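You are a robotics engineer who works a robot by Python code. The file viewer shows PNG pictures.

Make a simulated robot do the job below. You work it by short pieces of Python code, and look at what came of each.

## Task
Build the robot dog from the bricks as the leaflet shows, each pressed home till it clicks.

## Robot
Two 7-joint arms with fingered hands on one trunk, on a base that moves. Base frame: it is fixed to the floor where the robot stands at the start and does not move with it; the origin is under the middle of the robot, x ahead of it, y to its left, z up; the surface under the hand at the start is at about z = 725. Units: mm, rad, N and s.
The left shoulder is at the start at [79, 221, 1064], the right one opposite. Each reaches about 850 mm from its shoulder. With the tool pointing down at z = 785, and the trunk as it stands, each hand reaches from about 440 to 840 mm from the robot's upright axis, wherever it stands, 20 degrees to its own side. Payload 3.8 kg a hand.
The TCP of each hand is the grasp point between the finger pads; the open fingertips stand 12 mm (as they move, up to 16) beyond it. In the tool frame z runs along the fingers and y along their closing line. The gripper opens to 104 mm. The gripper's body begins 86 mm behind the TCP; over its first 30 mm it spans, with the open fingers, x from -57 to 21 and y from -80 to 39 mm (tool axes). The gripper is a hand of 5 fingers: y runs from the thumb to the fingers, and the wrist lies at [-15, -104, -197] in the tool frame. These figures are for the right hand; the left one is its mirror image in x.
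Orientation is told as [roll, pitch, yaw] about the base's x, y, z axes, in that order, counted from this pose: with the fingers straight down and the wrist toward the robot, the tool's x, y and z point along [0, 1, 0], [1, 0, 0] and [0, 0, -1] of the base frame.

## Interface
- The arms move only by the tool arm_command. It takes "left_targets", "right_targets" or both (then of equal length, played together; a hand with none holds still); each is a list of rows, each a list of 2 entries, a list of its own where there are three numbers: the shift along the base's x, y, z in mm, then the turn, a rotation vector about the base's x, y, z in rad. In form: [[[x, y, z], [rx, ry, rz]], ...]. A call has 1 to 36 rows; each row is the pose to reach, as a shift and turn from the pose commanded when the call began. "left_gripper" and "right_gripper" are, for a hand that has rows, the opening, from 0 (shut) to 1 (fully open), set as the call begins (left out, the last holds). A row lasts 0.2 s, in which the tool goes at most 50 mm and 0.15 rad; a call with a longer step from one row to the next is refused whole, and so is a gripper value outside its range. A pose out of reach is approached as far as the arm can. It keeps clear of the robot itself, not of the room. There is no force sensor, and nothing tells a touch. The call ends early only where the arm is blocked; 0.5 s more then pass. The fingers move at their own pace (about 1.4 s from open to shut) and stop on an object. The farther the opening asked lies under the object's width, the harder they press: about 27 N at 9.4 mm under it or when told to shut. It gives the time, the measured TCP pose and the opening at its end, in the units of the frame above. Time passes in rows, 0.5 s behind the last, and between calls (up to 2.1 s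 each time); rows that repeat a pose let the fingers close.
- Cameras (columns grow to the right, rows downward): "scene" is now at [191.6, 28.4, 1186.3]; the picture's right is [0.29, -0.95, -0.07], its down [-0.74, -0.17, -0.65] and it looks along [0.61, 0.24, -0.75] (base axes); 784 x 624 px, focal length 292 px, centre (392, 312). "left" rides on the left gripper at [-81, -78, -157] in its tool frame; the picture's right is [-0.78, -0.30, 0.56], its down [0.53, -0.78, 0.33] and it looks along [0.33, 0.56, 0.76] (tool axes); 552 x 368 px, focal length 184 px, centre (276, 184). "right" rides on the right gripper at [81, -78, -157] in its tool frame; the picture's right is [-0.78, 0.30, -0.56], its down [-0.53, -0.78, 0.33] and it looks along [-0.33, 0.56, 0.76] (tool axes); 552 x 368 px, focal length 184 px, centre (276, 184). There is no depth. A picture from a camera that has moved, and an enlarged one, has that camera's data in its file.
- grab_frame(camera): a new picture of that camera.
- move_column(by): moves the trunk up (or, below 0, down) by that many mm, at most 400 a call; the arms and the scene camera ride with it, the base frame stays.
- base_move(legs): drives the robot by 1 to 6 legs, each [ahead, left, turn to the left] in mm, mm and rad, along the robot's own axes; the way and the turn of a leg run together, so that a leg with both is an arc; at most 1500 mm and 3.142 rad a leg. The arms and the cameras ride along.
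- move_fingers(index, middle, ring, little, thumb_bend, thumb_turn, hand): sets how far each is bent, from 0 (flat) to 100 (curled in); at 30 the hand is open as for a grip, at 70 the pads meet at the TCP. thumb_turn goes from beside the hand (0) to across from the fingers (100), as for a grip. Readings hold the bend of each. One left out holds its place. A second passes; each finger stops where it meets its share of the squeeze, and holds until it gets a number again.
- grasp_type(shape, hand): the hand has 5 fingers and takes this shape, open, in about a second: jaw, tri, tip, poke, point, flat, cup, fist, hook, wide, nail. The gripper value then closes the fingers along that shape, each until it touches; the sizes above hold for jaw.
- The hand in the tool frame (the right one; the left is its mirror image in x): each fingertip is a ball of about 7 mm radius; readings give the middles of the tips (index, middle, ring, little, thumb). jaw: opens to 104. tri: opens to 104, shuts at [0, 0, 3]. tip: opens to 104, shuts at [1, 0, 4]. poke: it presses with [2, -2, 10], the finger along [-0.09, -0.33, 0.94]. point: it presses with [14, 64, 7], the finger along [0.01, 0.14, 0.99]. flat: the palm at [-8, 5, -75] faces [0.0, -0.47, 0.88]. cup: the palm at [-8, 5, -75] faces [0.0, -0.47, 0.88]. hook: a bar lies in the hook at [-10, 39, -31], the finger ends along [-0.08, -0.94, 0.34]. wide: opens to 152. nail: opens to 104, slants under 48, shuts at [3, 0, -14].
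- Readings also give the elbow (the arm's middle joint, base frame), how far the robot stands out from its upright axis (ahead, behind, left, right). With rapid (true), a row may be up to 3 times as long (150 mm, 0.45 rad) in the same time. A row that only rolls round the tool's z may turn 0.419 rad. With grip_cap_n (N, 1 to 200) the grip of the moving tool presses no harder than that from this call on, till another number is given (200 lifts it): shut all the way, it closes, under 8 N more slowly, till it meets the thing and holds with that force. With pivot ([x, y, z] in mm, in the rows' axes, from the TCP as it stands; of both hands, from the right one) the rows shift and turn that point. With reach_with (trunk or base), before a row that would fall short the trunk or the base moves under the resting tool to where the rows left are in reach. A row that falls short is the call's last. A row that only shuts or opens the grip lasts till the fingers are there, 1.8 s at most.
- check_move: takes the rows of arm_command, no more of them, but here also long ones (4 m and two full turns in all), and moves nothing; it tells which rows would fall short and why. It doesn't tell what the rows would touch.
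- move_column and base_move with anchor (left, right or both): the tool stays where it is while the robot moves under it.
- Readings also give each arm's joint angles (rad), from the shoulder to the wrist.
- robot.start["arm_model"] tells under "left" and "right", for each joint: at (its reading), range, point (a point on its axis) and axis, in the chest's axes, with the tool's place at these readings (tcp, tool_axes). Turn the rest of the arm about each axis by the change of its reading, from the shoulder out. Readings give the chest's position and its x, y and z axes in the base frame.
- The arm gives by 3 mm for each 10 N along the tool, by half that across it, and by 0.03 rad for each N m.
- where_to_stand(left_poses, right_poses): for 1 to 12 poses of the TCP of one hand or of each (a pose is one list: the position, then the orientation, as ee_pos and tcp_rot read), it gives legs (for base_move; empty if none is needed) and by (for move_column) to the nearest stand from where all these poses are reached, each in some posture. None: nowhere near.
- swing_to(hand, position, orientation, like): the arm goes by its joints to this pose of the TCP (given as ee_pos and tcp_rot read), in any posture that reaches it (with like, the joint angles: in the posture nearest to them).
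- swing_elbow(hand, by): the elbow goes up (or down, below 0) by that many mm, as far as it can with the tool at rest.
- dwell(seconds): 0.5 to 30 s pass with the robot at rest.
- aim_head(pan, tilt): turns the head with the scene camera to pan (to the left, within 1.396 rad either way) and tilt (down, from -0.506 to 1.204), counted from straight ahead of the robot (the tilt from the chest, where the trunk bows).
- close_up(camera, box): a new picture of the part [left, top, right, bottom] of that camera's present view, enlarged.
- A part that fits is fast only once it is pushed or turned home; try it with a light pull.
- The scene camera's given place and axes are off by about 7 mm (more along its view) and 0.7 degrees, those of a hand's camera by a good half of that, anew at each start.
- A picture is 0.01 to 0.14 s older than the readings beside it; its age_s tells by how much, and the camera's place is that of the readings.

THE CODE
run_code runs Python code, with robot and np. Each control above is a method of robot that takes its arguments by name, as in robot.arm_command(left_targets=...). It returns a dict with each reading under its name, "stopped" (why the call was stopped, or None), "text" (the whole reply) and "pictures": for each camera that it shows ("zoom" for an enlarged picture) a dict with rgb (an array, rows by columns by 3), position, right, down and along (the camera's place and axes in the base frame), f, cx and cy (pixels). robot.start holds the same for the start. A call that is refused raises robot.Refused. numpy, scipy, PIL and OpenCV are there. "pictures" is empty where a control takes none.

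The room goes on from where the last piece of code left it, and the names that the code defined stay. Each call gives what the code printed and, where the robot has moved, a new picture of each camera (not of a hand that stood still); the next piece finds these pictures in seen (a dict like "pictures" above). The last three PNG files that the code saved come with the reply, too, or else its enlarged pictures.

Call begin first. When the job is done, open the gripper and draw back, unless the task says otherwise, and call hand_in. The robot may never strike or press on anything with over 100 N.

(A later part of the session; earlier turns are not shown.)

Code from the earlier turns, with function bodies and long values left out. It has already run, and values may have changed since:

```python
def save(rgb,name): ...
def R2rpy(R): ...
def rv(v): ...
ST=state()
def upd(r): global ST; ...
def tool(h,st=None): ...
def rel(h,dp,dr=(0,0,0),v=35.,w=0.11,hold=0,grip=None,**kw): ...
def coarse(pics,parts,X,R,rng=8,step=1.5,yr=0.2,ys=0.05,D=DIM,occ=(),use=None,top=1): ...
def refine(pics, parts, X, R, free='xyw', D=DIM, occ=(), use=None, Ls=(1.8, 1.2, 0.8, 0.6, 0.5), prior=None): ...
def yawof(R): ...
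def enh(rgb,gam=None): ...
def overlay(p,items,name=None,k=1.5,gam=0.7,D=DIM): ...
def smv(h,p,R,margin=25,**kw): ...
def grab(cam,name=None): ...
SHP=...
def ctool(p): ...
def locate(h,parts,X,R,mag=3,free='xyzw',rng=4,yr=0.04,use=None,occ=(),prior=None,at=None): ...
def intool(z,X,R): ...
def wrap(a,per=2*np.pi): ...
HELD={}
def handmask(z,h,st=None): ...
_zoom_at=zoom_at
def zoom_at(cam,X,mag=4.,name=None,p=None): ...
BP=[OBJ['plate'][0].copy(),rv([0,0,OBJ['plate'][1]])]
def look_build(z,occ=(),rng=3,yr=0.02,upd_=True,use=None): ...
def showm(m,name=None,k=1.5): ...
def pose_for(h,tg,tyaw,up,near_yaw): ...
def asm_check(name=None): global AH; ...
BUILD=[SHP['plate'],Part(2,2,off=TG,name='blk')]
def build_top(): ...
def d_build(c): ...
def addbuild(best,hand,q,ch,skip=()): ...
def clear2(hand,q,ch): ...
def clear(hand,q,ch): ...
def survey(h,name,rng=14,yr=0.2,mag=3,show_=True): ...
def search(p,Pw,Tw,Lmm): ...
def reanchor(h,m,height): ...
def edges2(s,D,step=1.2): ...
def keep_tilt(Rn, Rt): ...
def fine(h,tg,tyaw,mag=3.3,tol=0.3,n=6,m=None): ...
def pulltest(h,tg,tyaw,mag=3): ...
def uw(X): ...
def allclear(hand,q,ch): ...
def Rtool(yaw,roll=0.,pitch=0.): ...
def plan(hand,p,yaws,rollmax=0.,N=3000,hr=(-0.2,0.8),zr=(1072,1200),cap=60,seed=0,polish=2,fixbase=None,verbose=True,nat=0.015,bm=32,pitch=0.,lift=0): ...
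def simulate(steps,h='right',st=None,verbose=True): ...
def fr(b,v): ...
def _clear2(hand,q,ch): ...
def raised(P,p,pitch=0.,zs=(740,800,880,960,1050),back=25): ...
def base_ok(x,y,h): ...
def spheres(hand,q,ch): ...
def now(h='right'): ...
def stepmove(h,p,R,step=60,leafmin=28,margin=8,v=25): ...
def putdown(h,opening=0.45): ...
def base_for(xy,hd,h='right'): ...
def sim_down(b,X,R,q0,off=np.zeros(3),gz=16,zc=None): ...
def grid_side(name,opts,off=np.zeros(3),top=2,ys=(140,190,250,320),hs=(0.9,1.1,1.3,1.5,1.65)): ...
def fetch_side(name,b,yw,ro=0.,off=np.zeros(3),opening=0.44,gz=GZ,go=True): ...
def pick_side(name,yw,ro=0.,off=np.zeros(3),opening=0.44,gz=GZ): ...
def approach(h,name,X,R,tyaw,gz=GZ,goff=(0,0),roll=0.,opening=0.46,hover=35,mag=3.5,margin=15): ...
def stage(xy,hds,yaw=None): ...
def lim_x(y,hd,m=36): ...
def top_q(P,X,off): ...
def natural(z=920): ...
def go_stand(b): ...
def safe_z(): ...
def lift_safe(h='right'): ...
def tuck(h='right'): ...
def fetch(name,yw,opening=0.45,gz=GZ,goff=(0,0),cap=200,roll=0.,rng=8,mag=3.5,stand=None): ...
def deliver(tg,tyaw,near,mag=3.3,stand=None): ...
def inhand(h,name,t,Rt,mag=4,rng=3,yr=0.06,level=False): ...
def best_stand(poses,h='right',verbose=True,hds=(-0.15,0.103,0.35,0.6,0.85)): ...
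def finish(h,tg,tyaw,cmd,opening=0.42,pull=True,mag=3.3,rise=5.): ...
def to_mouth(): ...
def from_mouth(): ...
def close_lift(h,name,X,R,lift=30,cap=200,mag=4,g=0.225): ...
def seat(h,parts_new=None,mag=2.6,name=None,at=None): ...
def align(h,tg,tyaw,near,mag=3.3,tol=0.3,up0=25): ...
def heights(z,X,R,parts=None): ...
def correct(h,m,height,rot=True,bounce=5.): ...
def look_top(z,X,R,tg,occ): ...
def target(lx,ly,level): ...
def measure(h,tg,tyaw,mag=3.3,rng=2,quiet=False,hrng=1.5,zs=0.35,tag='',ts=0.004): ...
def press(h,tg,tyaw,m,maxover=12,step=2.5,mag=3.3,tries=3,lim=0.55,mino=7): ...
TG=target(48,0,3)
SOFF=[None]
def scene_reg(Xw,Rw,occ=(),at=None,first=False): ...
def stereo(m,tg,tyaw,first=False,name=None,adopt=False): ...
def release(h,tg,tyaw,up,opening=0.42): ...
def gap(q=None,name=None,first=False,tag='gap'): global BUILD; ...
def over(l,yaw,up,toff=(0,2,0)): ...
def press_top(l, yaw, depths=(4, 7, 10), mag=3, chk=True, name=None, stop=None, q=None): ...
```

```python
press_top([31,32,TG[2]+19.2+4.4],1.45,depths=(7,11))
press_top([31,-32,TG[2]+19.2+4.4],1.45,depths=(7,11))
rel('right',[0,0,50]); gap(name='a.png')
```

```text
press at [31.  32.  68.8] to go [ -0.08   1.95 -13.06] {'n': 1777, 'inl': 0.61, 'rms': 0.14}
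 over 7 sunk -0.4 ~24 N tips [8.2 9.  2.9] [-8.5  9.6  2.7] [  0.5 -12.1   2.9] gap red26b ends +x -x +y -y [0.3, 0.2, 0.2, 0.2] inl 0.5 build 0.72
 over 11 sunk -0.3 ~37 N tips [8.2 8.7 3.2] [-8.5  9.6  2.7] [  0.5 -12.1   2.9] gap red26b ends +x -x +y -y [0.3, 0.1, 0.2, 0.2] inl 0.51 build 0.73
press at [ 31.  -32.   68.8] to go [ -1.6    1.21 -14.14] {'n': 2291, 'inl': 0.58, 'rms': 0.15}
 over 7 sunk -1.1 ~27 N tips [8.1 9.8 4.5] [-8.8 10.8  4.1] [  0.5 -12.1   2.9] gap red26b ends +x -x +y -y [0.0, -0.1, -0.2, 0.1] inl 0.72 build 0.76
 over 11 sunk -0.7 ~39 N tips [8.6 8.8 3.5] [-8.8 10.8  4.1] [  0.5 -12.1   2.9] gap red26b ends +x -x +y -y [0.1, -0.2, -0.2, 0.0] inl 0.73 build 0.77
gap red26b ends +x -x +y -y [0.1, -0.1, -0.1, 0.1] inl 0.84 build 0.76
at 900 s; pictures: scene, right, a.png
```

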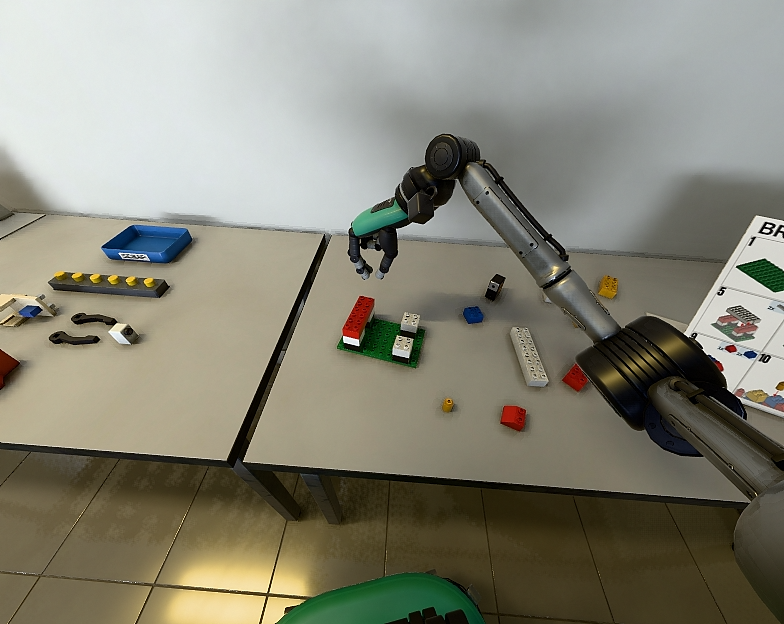

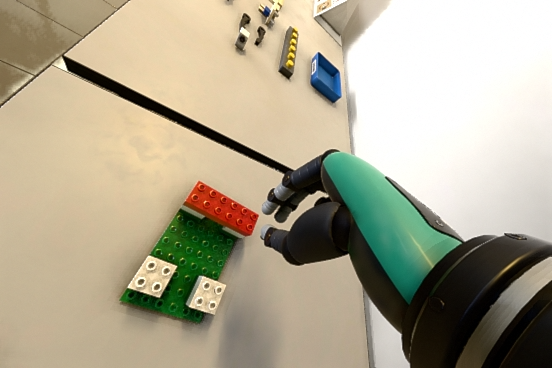

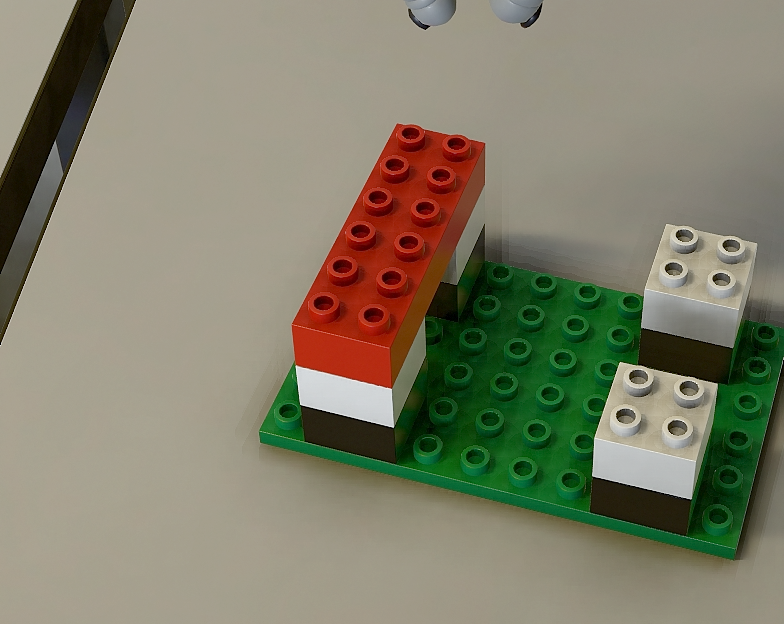

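```python
def press_top(l,yaw,depths=(7,11),chk=True,name=None,stop=None,q=None,fmax=50,quiet=False):
    # l: place on the stud tops (plate frame) for the middle between index and middle fingertip
    TO=np.array([0,9.3,0]); p,R=over(l,yaw,12,TO); cur=tool('right')[0]
    if np.linalg.norm((cur-p)[:2])>10: smv('right',[p[0],p[1],max(cur[2],p[2]+8)],R,margin=15)
    smv('right',p,R,v=10,margin=15)
    z=zoom_at('right',BP[0]+BP[1]@np.array([l[0],l[1],l[2]-25]),2.4); X,Rb,info=look_build(z,rng=4,yr=0.04); tp,tR=ctool(z)
    if info['inl']<0.35: overlay(z,[(BUILD,X,Rb)],'a.png'); raise Exception('poor fit before press')
    d=X+Rb@np.array(l,float)+[0,0,10]-R@TO-tp
    rel('right',d+[0,0,5],v=4,hold=1); cmd=-5; z0=tool('right')[0][2]-5; hh=None
    for dd in depths:
        rel('right',[0,0,-(dd-cmd)],v=2,hold=2); cmd=dd; sunk=z0-tool('right')[0][2]; F=(dd-sunk)*3.3
        print(' press',np.round(l[:2]),'over',dd,'~%.0f N'%F,end=' ')
        if chk:
            hh=gap(q,name=name)
            if stop is not None and max(hh[i] for i in stop)<0.6 and F>30: break
        else: print()
        if F>fmax-9: break
    rel('right',[0,0,cmd+12],v=5); return hh
def engage(h,tg,tyaw,m,mag=2.7,tries=4,over=5):
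    for tr in range(tries):
        cmd=m['e'][2]; d=cmd-1.5; rel(h,[0,0,-d],v=2.5,hold=1); cmd-=d; m=measure(h,tg,tyaw,mag,tag='cmd %.1f'%cmd)
        if m['e'][2]>=3.6 and np.linalg.norm(m['e'][:2])<0.75:
            rel(h,[0,0,-2.5],hold=1); cmd-=2.5; m=measure(h,tg,tyaw,mag,tag='cmd %.1f'%cmd)
        if m['e'][2]<3.4: break
        if tr==tries-1: raise Exception('not engaged')
        m['e'][2]=cmd; m=fine(h,tg,tyaw,mag,m=m)
    rel(h,[0,0,-(cmd+over)],v=2.5,hold=1); cmd=-over; m=measure(h,tg,tyaw,mag,tag='cmd %.1f'%cmd)
    return m,cmd
rel('right',[0,0,0],grip=0.45)
fetch('red26a',0.88)
TG=target(-48,0,3); TY=np.pi/2; ZOFF=10
m=deliver(TG,TY,1.42,mag=2.7)
m,cmd=engage('right',TG,TY,m); stereo(m,TG,TY,first=True,name='a.png');
```

```text
stand [-124.29  570.55    0.1 ] cost 0.06 [ 1.08  0.48 -1.01  1.65  0.84 -1.11  0.16]
base [-121.8  565.1    0.1] {'base': (36, ''), 'rleaf': (36, 'fing'), 'rbuild': (62, 'fing'), 'rtable': (87, 'elbow')}
survey red26a [443.55 620.67 724.  ] -0.689 {'n': 805, 'inl': 0.61, 'rms': 0.14}
 approach [443.69 620.38 723.78] -0.691 {'n': 603, 'inl': 0.74, 'rms': 0.12} [ 0.55 -0.11 -1.83] [-0. -0.  0.]
 in hand [ 0.96 -1.02 16.27] tilt/yaw world [   1.    0. -692.] {'n': 577, 'inl': 0.7, 'rms': 0.11} w 27.3
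 in hand [ 1.2  -1.22 16.27] tilt/yaw world [   3.   -3. -693.] {'n': 580, 'inl': 0.71, 'rms': 0.12} w 27.2
[7.3, 20.3, 4.1] [-8.5, 20.1, 4.8] [0.0, -22.7, 3.0]
stand [-121.34  822.66    0.35] cost 0.09 [ 1.17  0.6  -0.94  1.63  1.25 -1.19 -0.33]
base [-121.8   819.7     0.36] {'rleaf': (32, 'fing'), 'base': (45, ''), 'rtable': (88, 'elbow'), 'rbuild': (88, 'fing')}
build [ 433.02 1019.4   722.36] 1.47 {'n': 3792, 'inl': 0.32, 'rms': 0.16}
high [ 1.14  0.58 79.12] mrad [ 1.  4. -1.] all [ 1.5  0.5 78.5] inl 0.58 0.45 (0.54, 1401) hand [ 1.  -0.6 16.4] yaw 1.468
hover [-3.02 -1.03 23.95] mrad [ 5. -7. -6.] all [-2.9 -1.2 23.8] inl 0.64 0.5 (0.51, 501) hand [ 1.1 -0.7 16.3] yaw 1.469
11 [ 0.04 -0.07 10.91] mrad [1. 2. 3.] all [ 0.2 -0.2 10.7] inl 0.63 0.55 (0.58, 345) hand [ 1.1 -0.7 16.3] yaw 1.471
fine [ 0.47 -0.9   5.22] mrad [ 2.  1. 35.] all [ 0.5 -1.   5.1] inl 0.61 0.54 (0.54, 289) hand [ 0.5 -0.5 16.3] yaw 1.471
fine [0.38 1.2  6.61] mrad [ -7.  -1. -38.] all [0.4 1.1 6.5] inl 0.64 0.57 (0.58, 287) hand [ 1.3 -0.5 16.3] yaw 1.471
fine [ 0.21 -0.69  5.49] mrad [ 2.  0. -1.] all [ 0.3 -0.8  5.3] inl 0.64 0.56 (0.57, 312) hand [ 1.3 -0.5 16.3] yaw 1.471
fine [0.07 0.98 6.35] mrad [ 3.  2. -1.] all [0.2 0.9 6.2] inl 0.64 0.54 (0.59, 296) hand [ 1.4 -0.5 16.3] yaw 1.469
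fine [-0.39 -0.67  5.42] mrad [ 1.  1. -3.] all [-0.3 -0.8  5.3] inl 0.63 0.56 (0.55, 310) hand [ 1.3 -0.5 16.3] yaw 1.47
fine [ 0.47 -0.26  6.23] mrad [ 3.  1. -1.] all [ 0.5 -0.3  6.1] inl 0.64 0.56 (0.6, 319) hand [ 1.3 -0.5 16.3] yaw 1.47
right [429.4, 973.4, 792.9] [0.003, 0.002, 1.477] w 27.4 q [1.031, 0.473, -0.716, 1.611, 1.117, -1.339, -0.403] elb [262.0, 605.7, 891.7]
cmd 1.5 [ 0.56 -0.13  3.23] mrad [-0. -1. -5.] all [ 0.6 -0.2  3.1] inl 0.63 0.55 (0.58, 279) hand [ 1.  -0.3 16.3] yaw 1.47
cmd -5.0 [ 1.37 -1.75  0.13] mrad [ -2.  -4. -23.] all [ 1.4 -1.8  0.1] inl 0.5 0.55 (0.54, 277) hand [-0.3  0.1 16.3] yaw 1.472
   stereo [ 0.22 -0.03  1.72] mrad [37. 10. -5.] build inl 0.72 brick 0.62 0.45 hand [ 1.42 -1.   14.68]
at 940 s; pictures: scene, right, left, a.png
```

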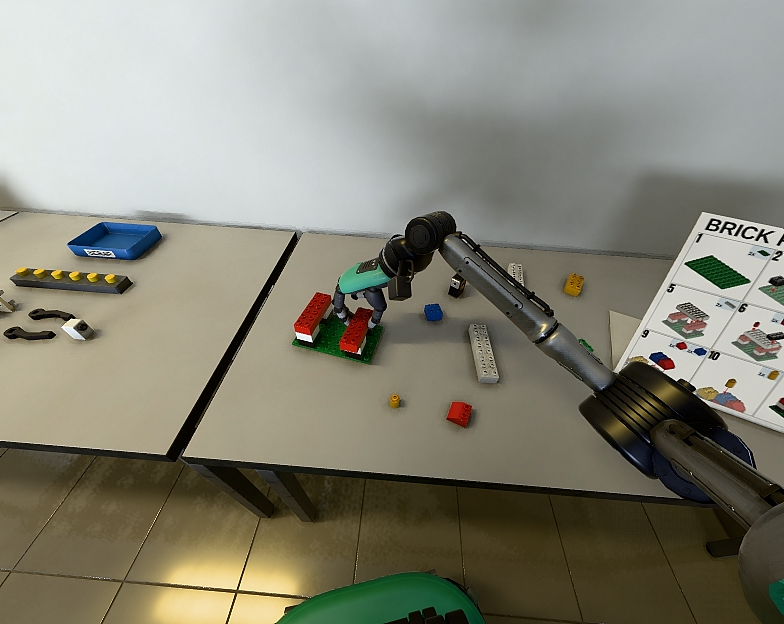

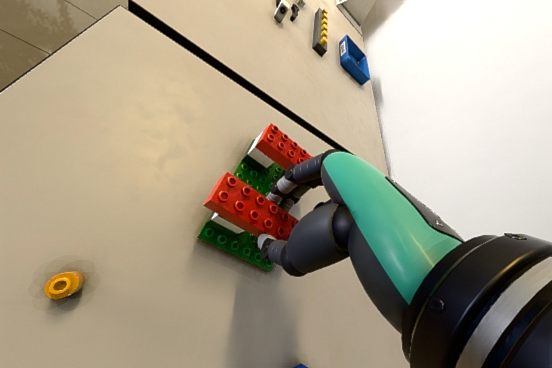

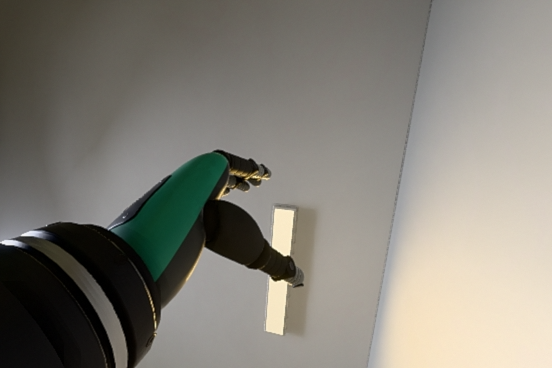

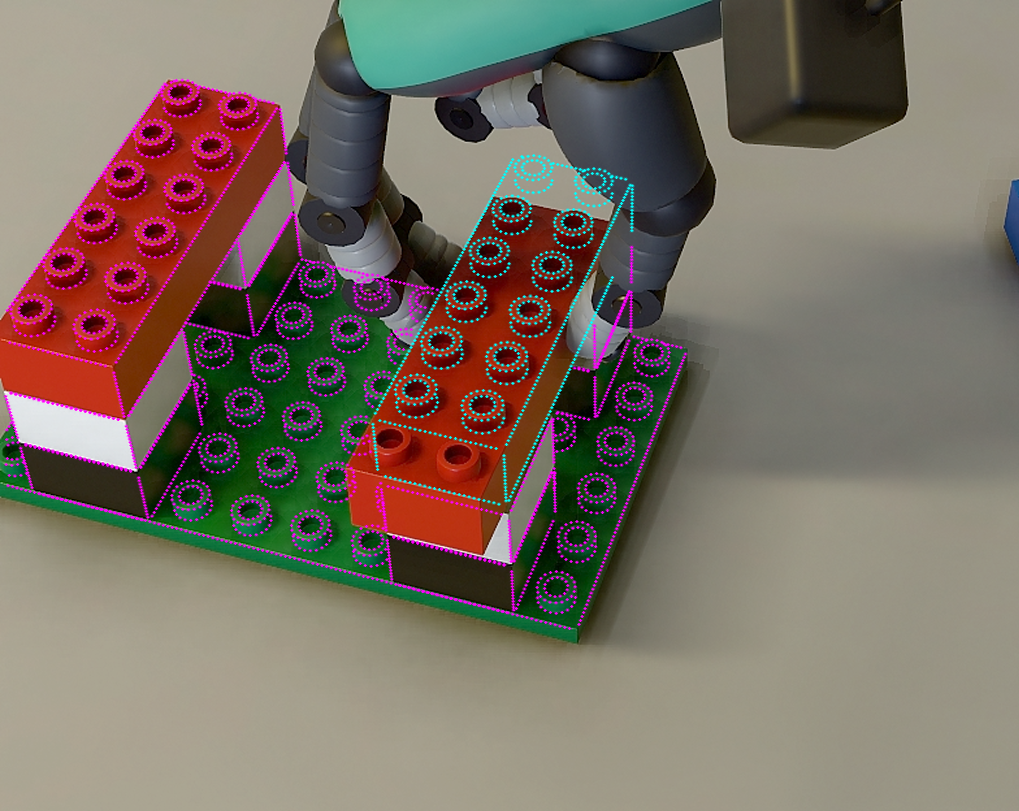

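```python
name,t,Rt=HELD['right']; tp,tR=tool('right'); print(t,tR@Rt[:,0])
sgn=np.sign(Rt[0,0]); t2=t+Rt[:,0]*16*sgn; HELD['right']=(name,t2,Rt); print(t2)
TGW=TG+[0,16,0]
def both(tg,name=None):
    nm,t,Rt=HELD['right']; q=[SHP[nm]]; p=grab('right'); tp,tR=ctool(p); Xb,Rb=tp+tR@t,tR@Rt
    Xw,Rw=BP[0],rv([0,0,yawof(BP[1])]); s0=SOFF[0]
    zs=_zoom_at('scene',Xb-[0,0,20],6); best=None
    for dz,tl in((0,0),(2,0.02),(4,0.04),(3,0)):
        X,R=coarse([zs],BUILD,Xw+s0[0]+[0,0,dz],s0[1]@Rw@rv([0,tl,0]),rng=4,step=1,yr=0.04,ys=0.02)
        X,R,info=refine([zs],BUILD,X,R,'xyzrpw',Ls=(2.5,1.5,1,.7,.5))
        if best is None or info['inl']>best[2]['inl']: best=(X,R,info)
    X,R,info=best; rel_=Rw.T@s0[1].T@R
    print('build rise at -X end %.1f, +X end %.1f'%((X+R@[-80,0,0]-Xw-s0[0]-s0[1]@Rw@[-80,0,0])[2],(X+R@[80,0,0]-Xw-s0[0]-s0[1]@Rw@[80,0,0])[2]),info)
    if name: save(enh(zs['rgb'],0.7),name)
rel('right',[0,0,6],v=2,hold=1); both(TGW)
rel('right',[0,0,6],v=2,hold=2); both(TGW,'a.png')
```

```text
[-0.31  0.13 16.27] [ 0.99 -0.12  0.  ]
[15.69  0.57 16.31]
build rise at -X end 0.0, +X end -0.0 {'n': 3936, 'inl': 0.63, 'rms': 0.13}
build rise at -X end 5.4, +X end 2.1 {'n': 3957, 'inl': 0.62, 'rms': 0.13}
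at 943 s; pictures: scene, right, a.png
```

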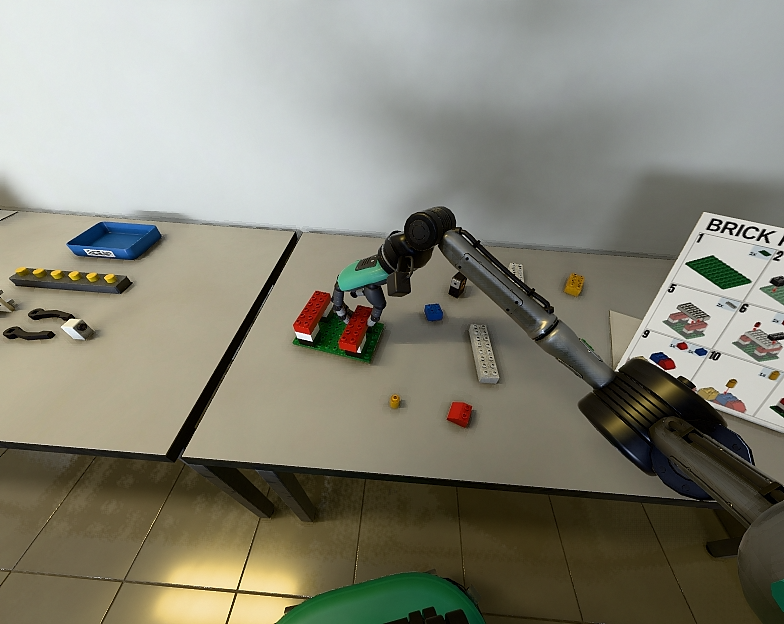

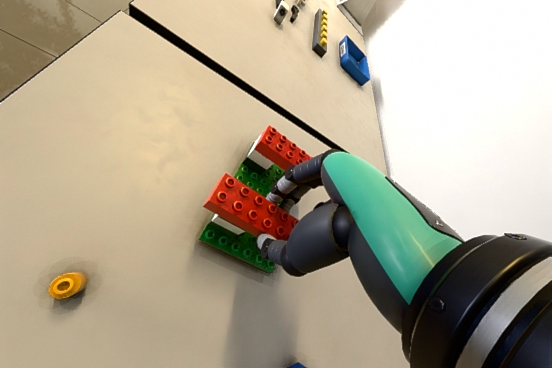

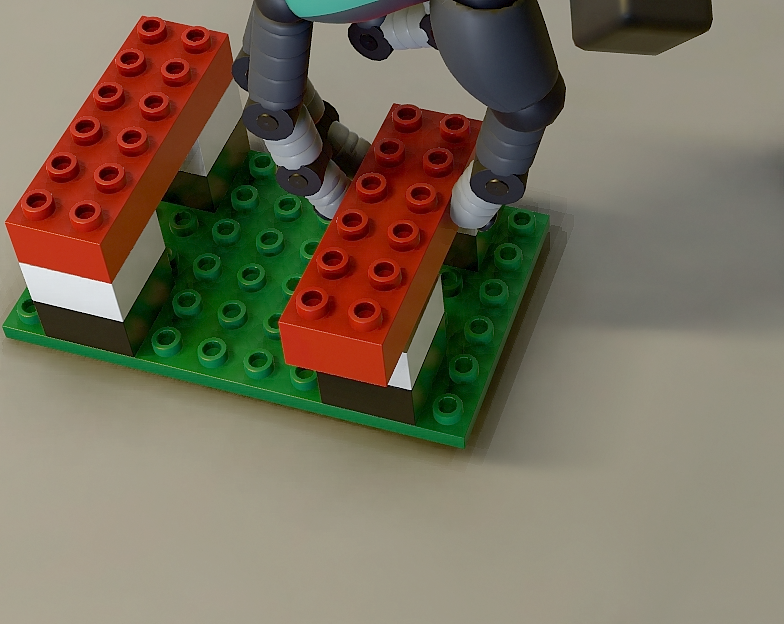

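```python
rel('right',[0,0,-7.5],v=2,hold=1,grip=0.195)
Rp=rv([0,0,yawof(BP[1])])
def peel_state(name=None):
    nm,t,Rt=HELD['right']; q=[SHP[nm]]
    p=grab('right'); tp,tR=ctool(p); z=zoom_at('right',tp+tR@(t+[0,0,0]),2.5,p=p); tp,tR=ctool(z); best=None
    for a in (0,-0.04,-0.08):
        Rb=rv(Rp@[0,a,0])@tR@Rt
        for dz in (0,-1.5):
            Xb,Rb2=coarse([z],q,tp+tR@(t+[0,0,dz]),Rb,rng=2.3,step=0.75,yr=0.04,ys=0.02)
            Xb,Rb2,ib=refine([z],q,Xb,Rb2,'xyzrpw',prior=dict(z=2),Ls=(2,1.5,1.0,0.7,0.5))
            if best is None or ib['inl']>best[2]['inl']: best=(Xb,Rb2,ib)
    Xb,Rb,ib=best; HELD['right']=(nm,*intool(z,Xb,Rb))
    X,R=coarse([z],BUILD,BP[0],Rp,rng=4,step=1,yr=0.04,ys=0.02,occ=[(q,Xb,Rb)]); X,R,it=refine([z],BUILD,X,R,'xyzrpw',occ=[(q,Xb,Rb)],Ls=(2,1.5,1,.7,.5))
    up=R.T@Rb[:,2]; print('red in plate',R.T@(Xb-X)-TGW,'lean X %.3f Y %.3f'%(up[0],up[1]),ib['inl'],'| build z %.1f lean X %.3f Y %.3f'%(X[2],*(Rp.T@R[:,2])[:2]),it['inl'],'| tool lean %.3f'%(Rp.T@-tR[:,2])[0])
    if name: save(enh(_zoom_at('scene',Xb-[0,0,15],6)['rgb'],0.7),name)
    return X,R,Xb,Rb,tp
X,R,Xb,Rb,tp=peel_state()
piv=X+R@[-32,0,TG[2]]
def roll_about(piv,ang,dz=0):
    tp,_=ctool(grab('right')); rows=[[[0,0,dz*k/3],(Rp@[0,ang*k/3,0]).tolist()] for k in (1,2,3,3)]
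    upd(robot.arm_command(right_targets=rows,pivot=(piv-tp).tolist()))
for k in range(3):
    roll_about(piv,0.04); X,R,Xb,Rb,tp=peel_state('a.png')
```

```text
red in plate [ 0.49 -0.04  1.51] lean X 0.013 Y -0.039 0.69 | build z 724.5 lean X 0.005 Y -0.006 0.6 | tool lean 0.000
red in plate [0.35 0.02 1.7 ] lean X 0.026 Y -0.036 0.66 | build z 723.8 lean X 0.004 Y -0.005 0.6 | tool lean 0.042
red in plate [ 0.3  -0.01  1.99] lean X 0.044 Y -0.036 0.68 | build z 723.2 lean X 0.001 Y -0.002 0.61 | tool lean 0.078
red in plate [0.31 0.03 2.46] lean X 0.089 Y -0.027 0.67 | build z 723.0 lean X -0.000 Y -0.006 0.62 | tool lean 0.119
at 948 s; pictures: scene, right, a.png
```

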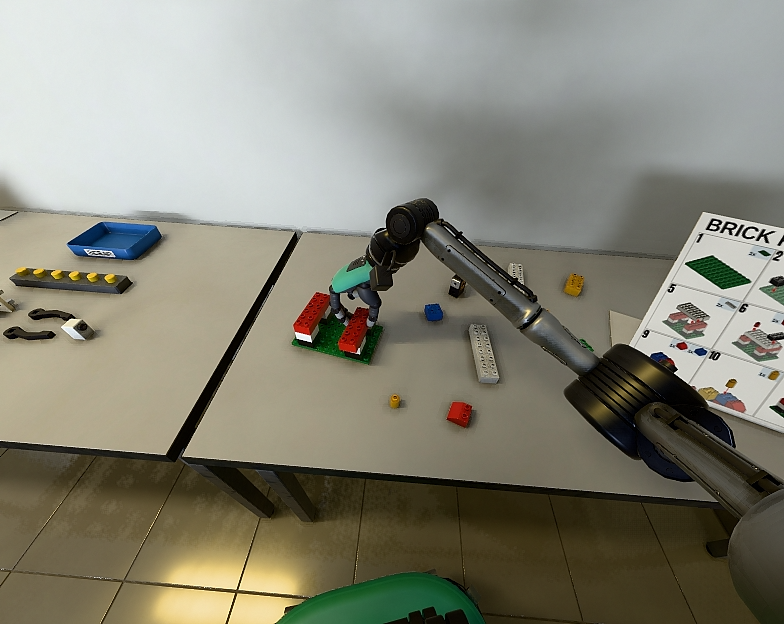

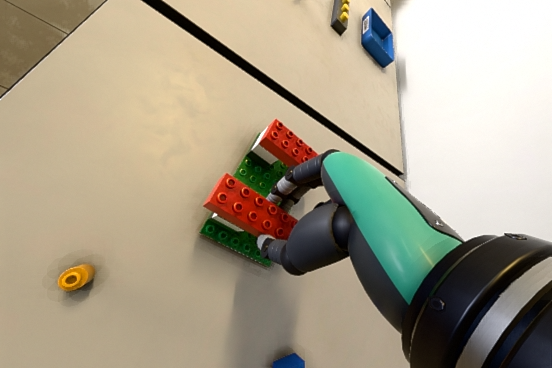

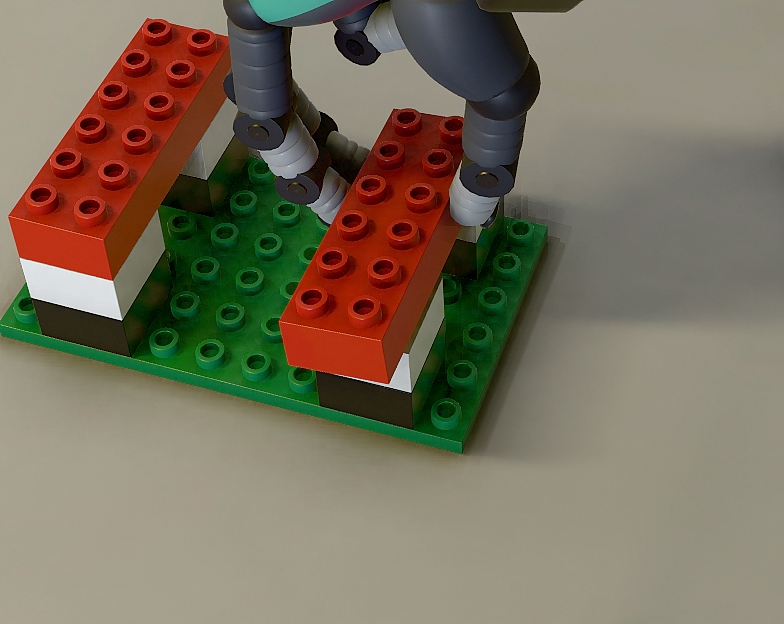

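```python
import inspect
X,R,Xb,Rb,tp=peel_state()
for k in range(2):
    roll_about(piv,0.04); X,R,Xb,Rb,tp=peel_state('a.png')
print(tool('right')[0],ST['right_width'])
```

```text
red in plate [0.25 0.05 2.45] lean X 0.092 Y -0.027 0.67 | build z 722.9 lean X -0.000 Y -0.006 0.62 | tool lean 0.119
red in plate [0.31 0.12 2.89] lean X 0.147 Y -0.022 0.68 | build z 723.1 lean X 0.001 Y -0.004 0.62 | tool lean 0.157
red in plate [ 0.45 -0.02  2.93] lean X 0.184 Y -0.016 0.67 | build z 722.0 lean X 0.001 Y -0.006 0.57 | tool lean 0.199
[429.7 976.4 788.8] 25.6
at 950 s; pictures: scene, right, a.png
```

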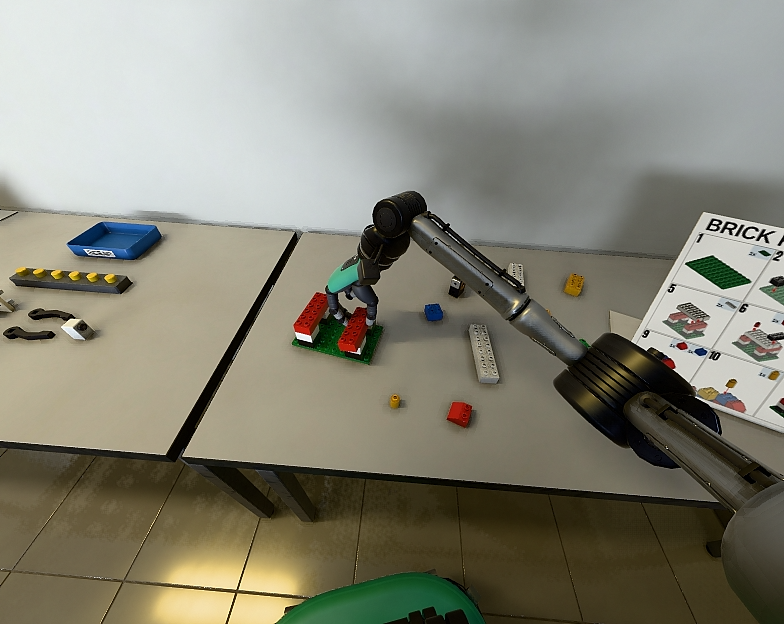

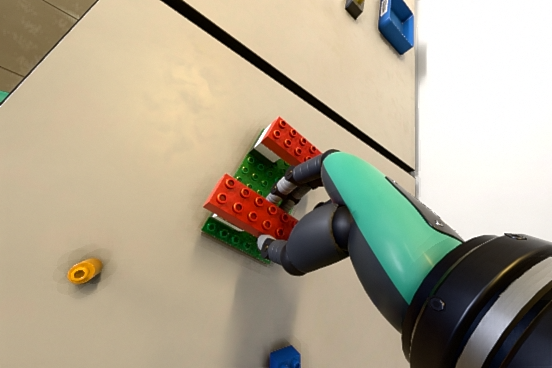

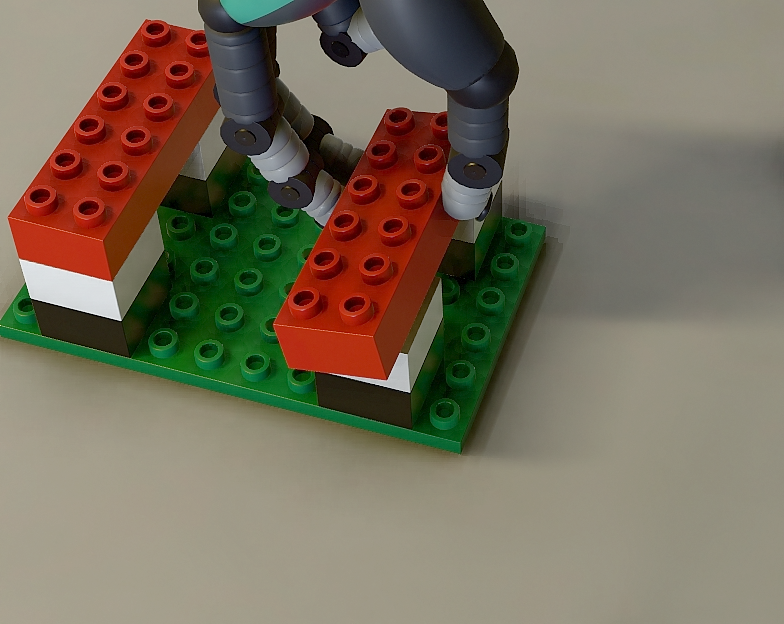

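```python
roll_about(piv,0.04); X,R,Xb,Rb,tp=peel_state()
for k in range(3):
    rel('right',[0,0,2.0],v=2,hold=1); X,R,Xb,Rb,tp=peel_state('a.png'); both(TGW)
```

```text
red in plate [ 0.57 -0.21  3.39] lean X 0.221 Y -0.017 0.65 | build z 723.1 lean X -0.002 Y -0.000 0.56 | tool lean 0.234
red in plate [ 0.52 -0.12  3.59] lean X 0.234 Y -0.013 0.68 | build z 722.6 lean X -0.001 Y -0.002 0.56 | tool lean 0.236
build rise at -X end 0.1, +X end -0.1 {'n': 3936, 'inl': 0.6, 'rms': 0.13}
red in plate [ 0.52 -0.13  3.52] lean X 0.235 Y -0.014 0.67 | build z 724.8 lean X 0.013 Y -0.003 0.55 | tool lean 0.236
build rise at -X end 2.2, +X end -0.0 {'n': 3925, 'inl': 0.6, 'rms': 0.13}
red in plate [0.41 0.12 3.71] lean X 0.217 Y -0.011 0.68 | build z 725.5 lean X 0.032 Y -0.004 0.56 | tool lean 0.237
build rise at -X end 5.3, +X end -0.0 {'n': 3924, 'inl': 0.6, 'rms': 0.13}
at 953 s; pictures: scene, right, a.png
```

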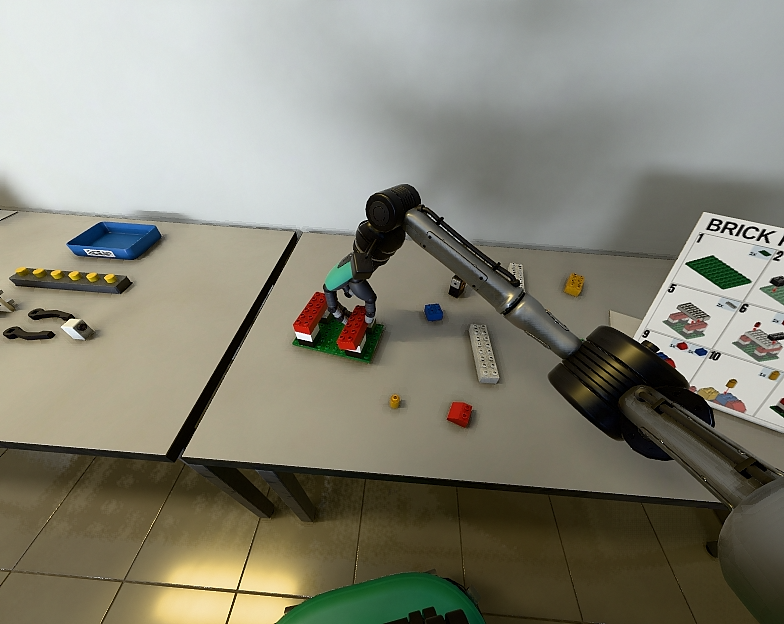

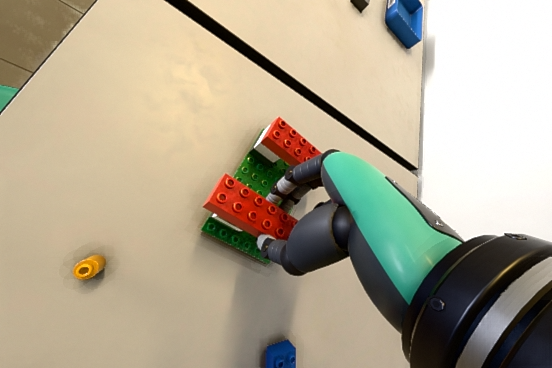

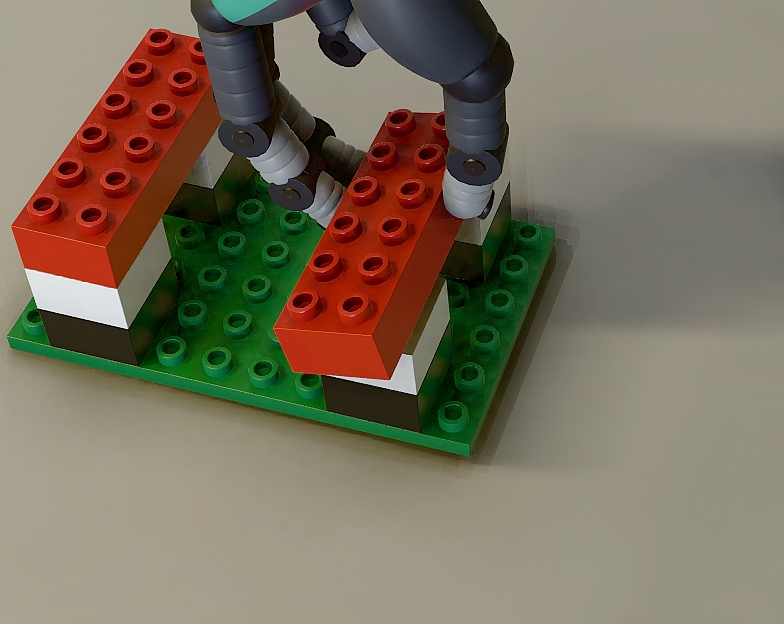

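```python
rel('right',[0,0,-6.0],v=2,hold=1); X,R,Xb,Rb,tp=peel_state()
piv=X+R@(TGW+[16,0,0]); print(piv)
for k in range(3):
    roll_about(piv,0.04); X,R,Xb,Rb,tp=peel_state('a.png')
both(TGW)
```

```text
red in plate [ 0.49 -0.19  3.37] lean X 0.237 Y -0.013 0.67 | build z 724.1 lean X 0.000 Y -0.000 0.57 | tool lean 0.235
[413.14 991.74 769.29]
red in plate [ 0.76 -0.27  3.65] lean X 0.269 Y -0.010 0.69 | build z 723.4 lean X -0.001 Y -0.000 0.58 | tool lean 0.275
red in plate [ 0.96 -0.15  4.37] lean X 0.318 Y -0.005 0.67 | build z 723.7 lean X -0.001 Y -0.001 0.56 | tool lean 0.317
red in plate [ 1.12 -0.07  4.98] lean X 0.361 Y -0.002 0.64 | build z 723.7 lean X -0.001 Y -0.002 0.58 | tool lean 0.356
build rise at -X end 0.1, +X end -0.1 {'n': 3937, 'inl': 0.59, 'rms': 0.13}
at 956 s; pictures: scene, right, a.png
```

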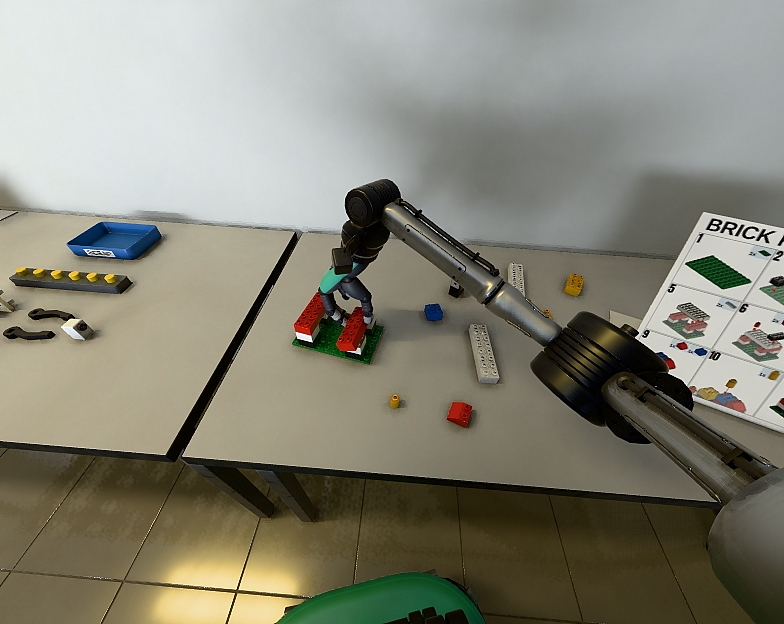

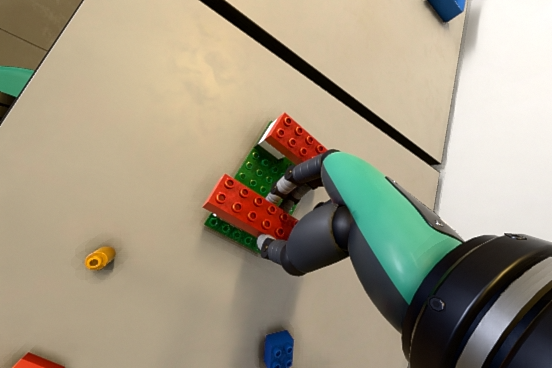

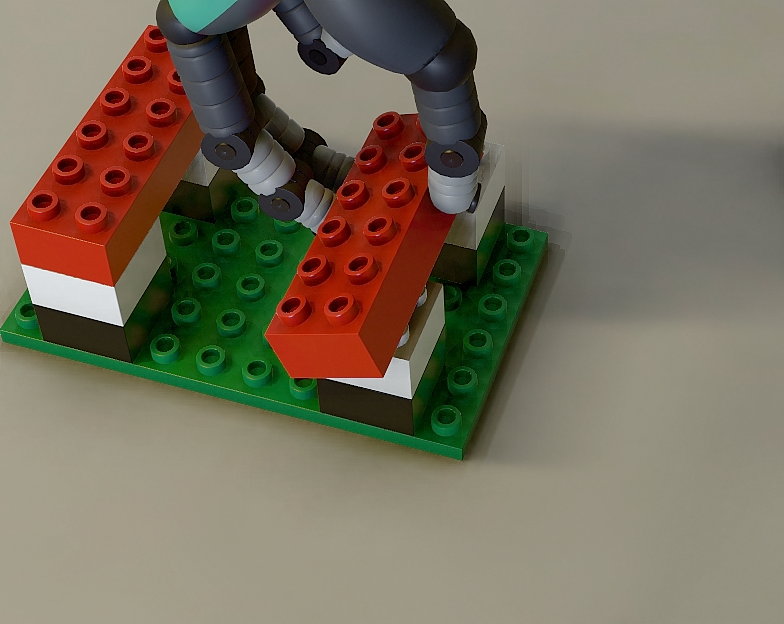

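```python
roll_about(piv,0.04); X,R,Xb,Rb,tp=peel_state()
for k in range(3):
    rel('right',[0,0,2.0],v=2,hold=1); X,R,Xb,Rb,tp=peel_state('a.png'); both(TGW)
```

```text
red in plate [ 1.44 -0.1   5.44] lean X 0.395 Y -0.002 0.65 | build z 722.5 lean X 0.000 Y -0.000 0.57 | tool lean 0.393
red in plate [ 1.46 -0.2   7.1 ] lean X 0.400 Y -0.027 0.66 | build z 723.8 lean X 0.001 Y -0.001 0.57 | tool lean 0.393
build rise at -X end 0.1, +X end -0.0 {'n': 3938, 'inl': 0.58, 'rms': 0.13}
red in plate [ 1.66 -0.35  8.84] lean X 0.393 Y -0.030 0.67 | build z 723.4 lean X 0.001 Y -0.001 0.56 | tool lean 0.392
build rise at -X end 0.1, +X end -0.1 {'n': 3939, 'inl': 0.59, 'rms': 0.13}
red in plate [ 2.06  0.42 11.45] lean X 0.390 Y -0.026 0.67 | build z 722.4 lean X 0.003 Y -0.005 0.55 | tool lean 0.392
build rise at -X end 0.1, +X end -0.1 {'n': 3939, 'inl': 0.59, 'rms': 0.14}
at 959 s; pictures: scene, right, a.png
```

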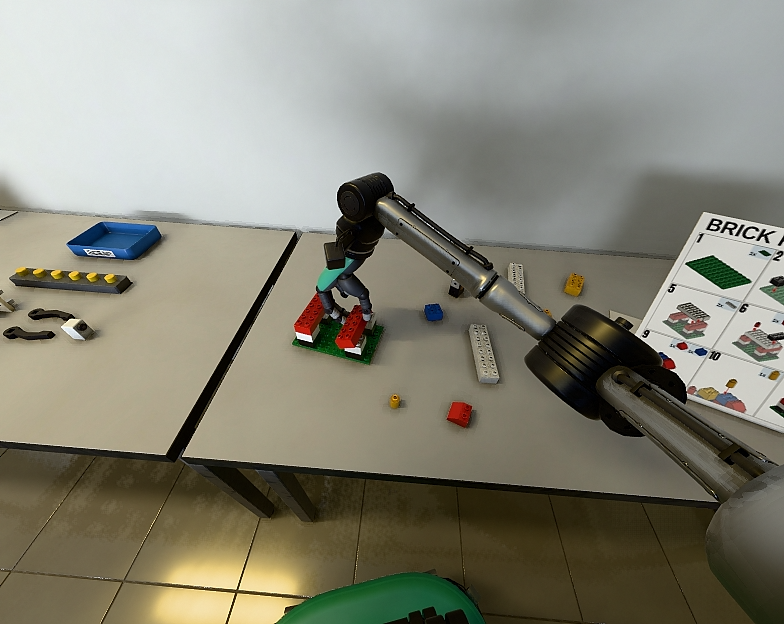

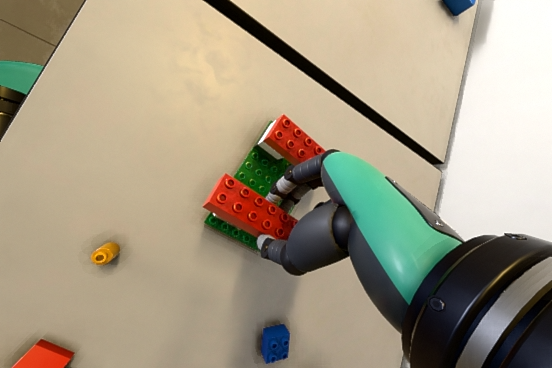

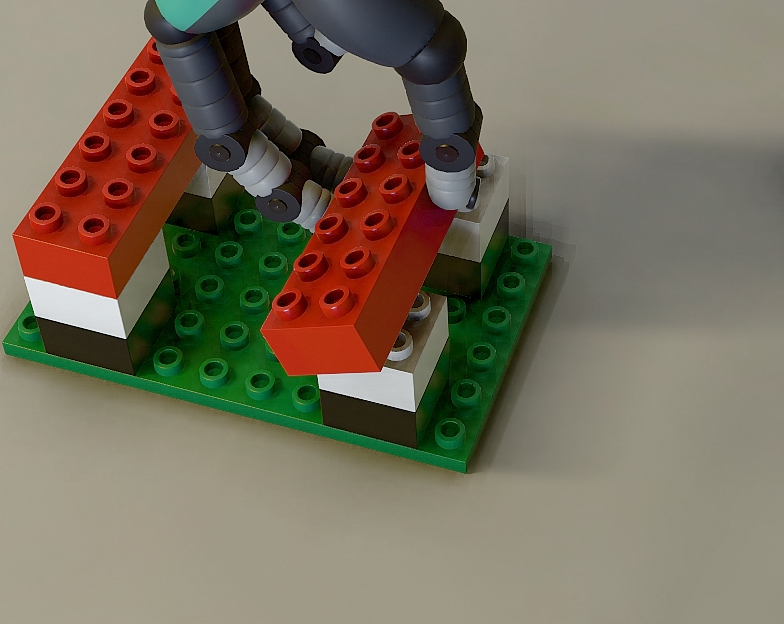

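```python
rel('right',[0,0,22.0],v=5,hold=1)
nm,t,Rt=HELD['right']; tR=tool('right')[1]; u=(tR@Rt)[:,2]; ax=np.cross(u,[0,0,1]); ax=ax/np.linalg.norm(ax)*np.arccos(u[2]); print(ax)
rel('right',[0,0,8],ax,w=0.06,hold=1)
z,X,R,t,Rt=inhand('right',nm,t,Rt,3); HELD['right']=(nm,t,Rt)
overlay(z,[([SHP[nm]],X,R)],'a.png',k=1,gam=0.6)
zs=_zoom_at('scene',BP[0]+[0,0,40],6); save(enh(zs['rgb'],0.7),'b.png')
print(R2rpy(tool('right')[1]))
```

```text
[ 0.4  -0.08  0.  ]
 in hand [17.16 -0.85 16.06] tilt/yaw world [  2.   1. -96.] {'n': 710, 'inl': 0.75, 'rms': 0.13} w 25.4
[-0.03 -0.    1.47]
at 963 s; pictures: scene, right, a.png, b.png
```

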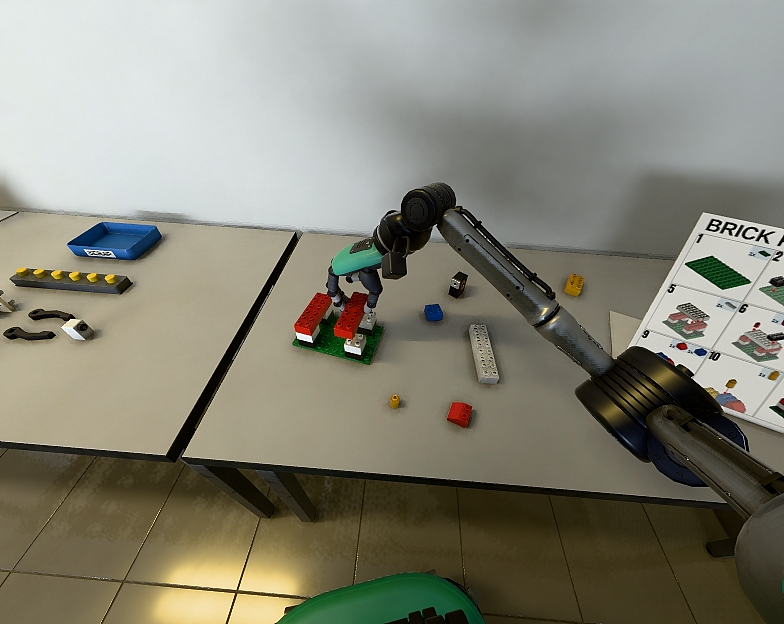

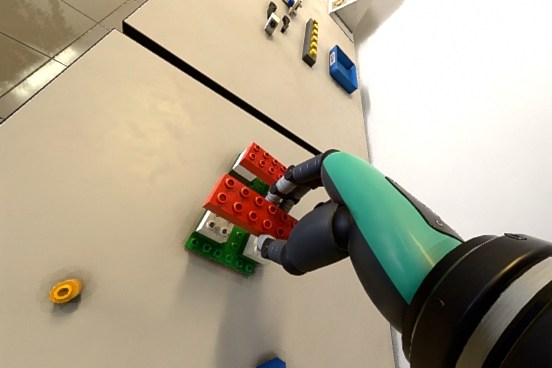

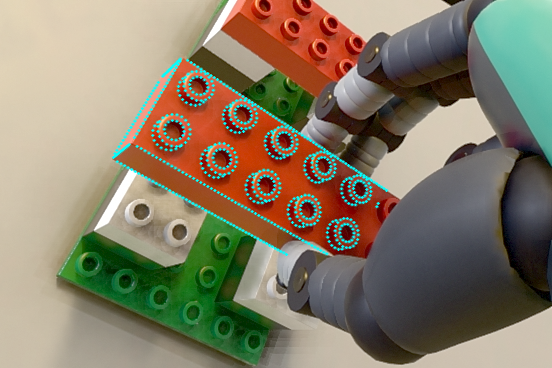

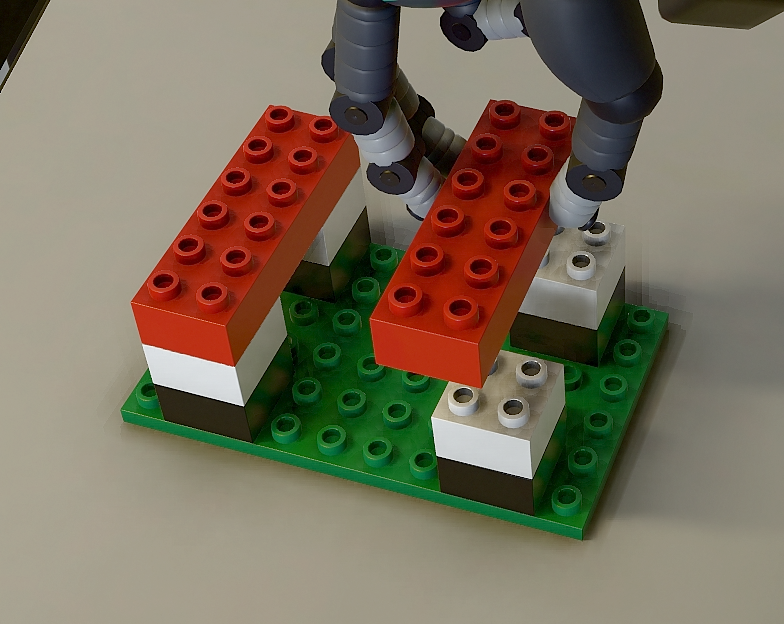

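```python
for q in BUILD:
    if q.off[0]==-48 and q.off[2]>20: gap(q)
m=align('right',TG,TY,1.47,mag=2.7)
e=stereo(m,TG,TY,name='a.png'); showm(m,'b.png',2)
```

```text
gap w22a ends +x -x +y -y [-0.1, 0.0, -0.0, 0.0] inl 0.47 build 0.67
gap w22c ends +x -x +y -y [0.1, 0.2, 0.2, 0.1] inl 0.63 build 0.66
build [ 432.15 1020.63  723.77] 1.466 {'n': 3835, 'inl': 0.39, 'rms': 0.16}
high [-0.5  -2.08 51.86] mrad [1. 5. 0.] all [-0.1 -2.1 51.3] inl 0.65 0.53 (0.58, 1335) hand [17.9 -0.7 16.1] yaw 1.464
hover [-0.8   0.84 27.13] mrad [ 0. -3. -3.] all [-0.6  0.6 26.9] inl 0.71 0.58 (0.59, 755) hand [17.8 -0.8 16. ] yaw 1.468
11 [-0.06  0.24 10.88] mrad [-0. -1. -3.] all [ 0.1  0.  10.7] inl 0.69 0.59 (0.58, 545) hand [17.9 -0.9 16. ] yaw 1.469
fine [0.13 0.27 5.95] mrad [-1. -2. -1.] all [0.2 0.4 5.8] inl 0.71 0.58 (0.59, 471) hand [17.8 -0.8 16. ] yaw 1.464
   stereo [0.1  0.21 5.77] mrad [-6. -5. -2.] build inl 0.77 brick 0.69 0.59 hand [17.76 -0.85 16.23]
at 968 s; pictures: scene, right, a.png, b.png
```

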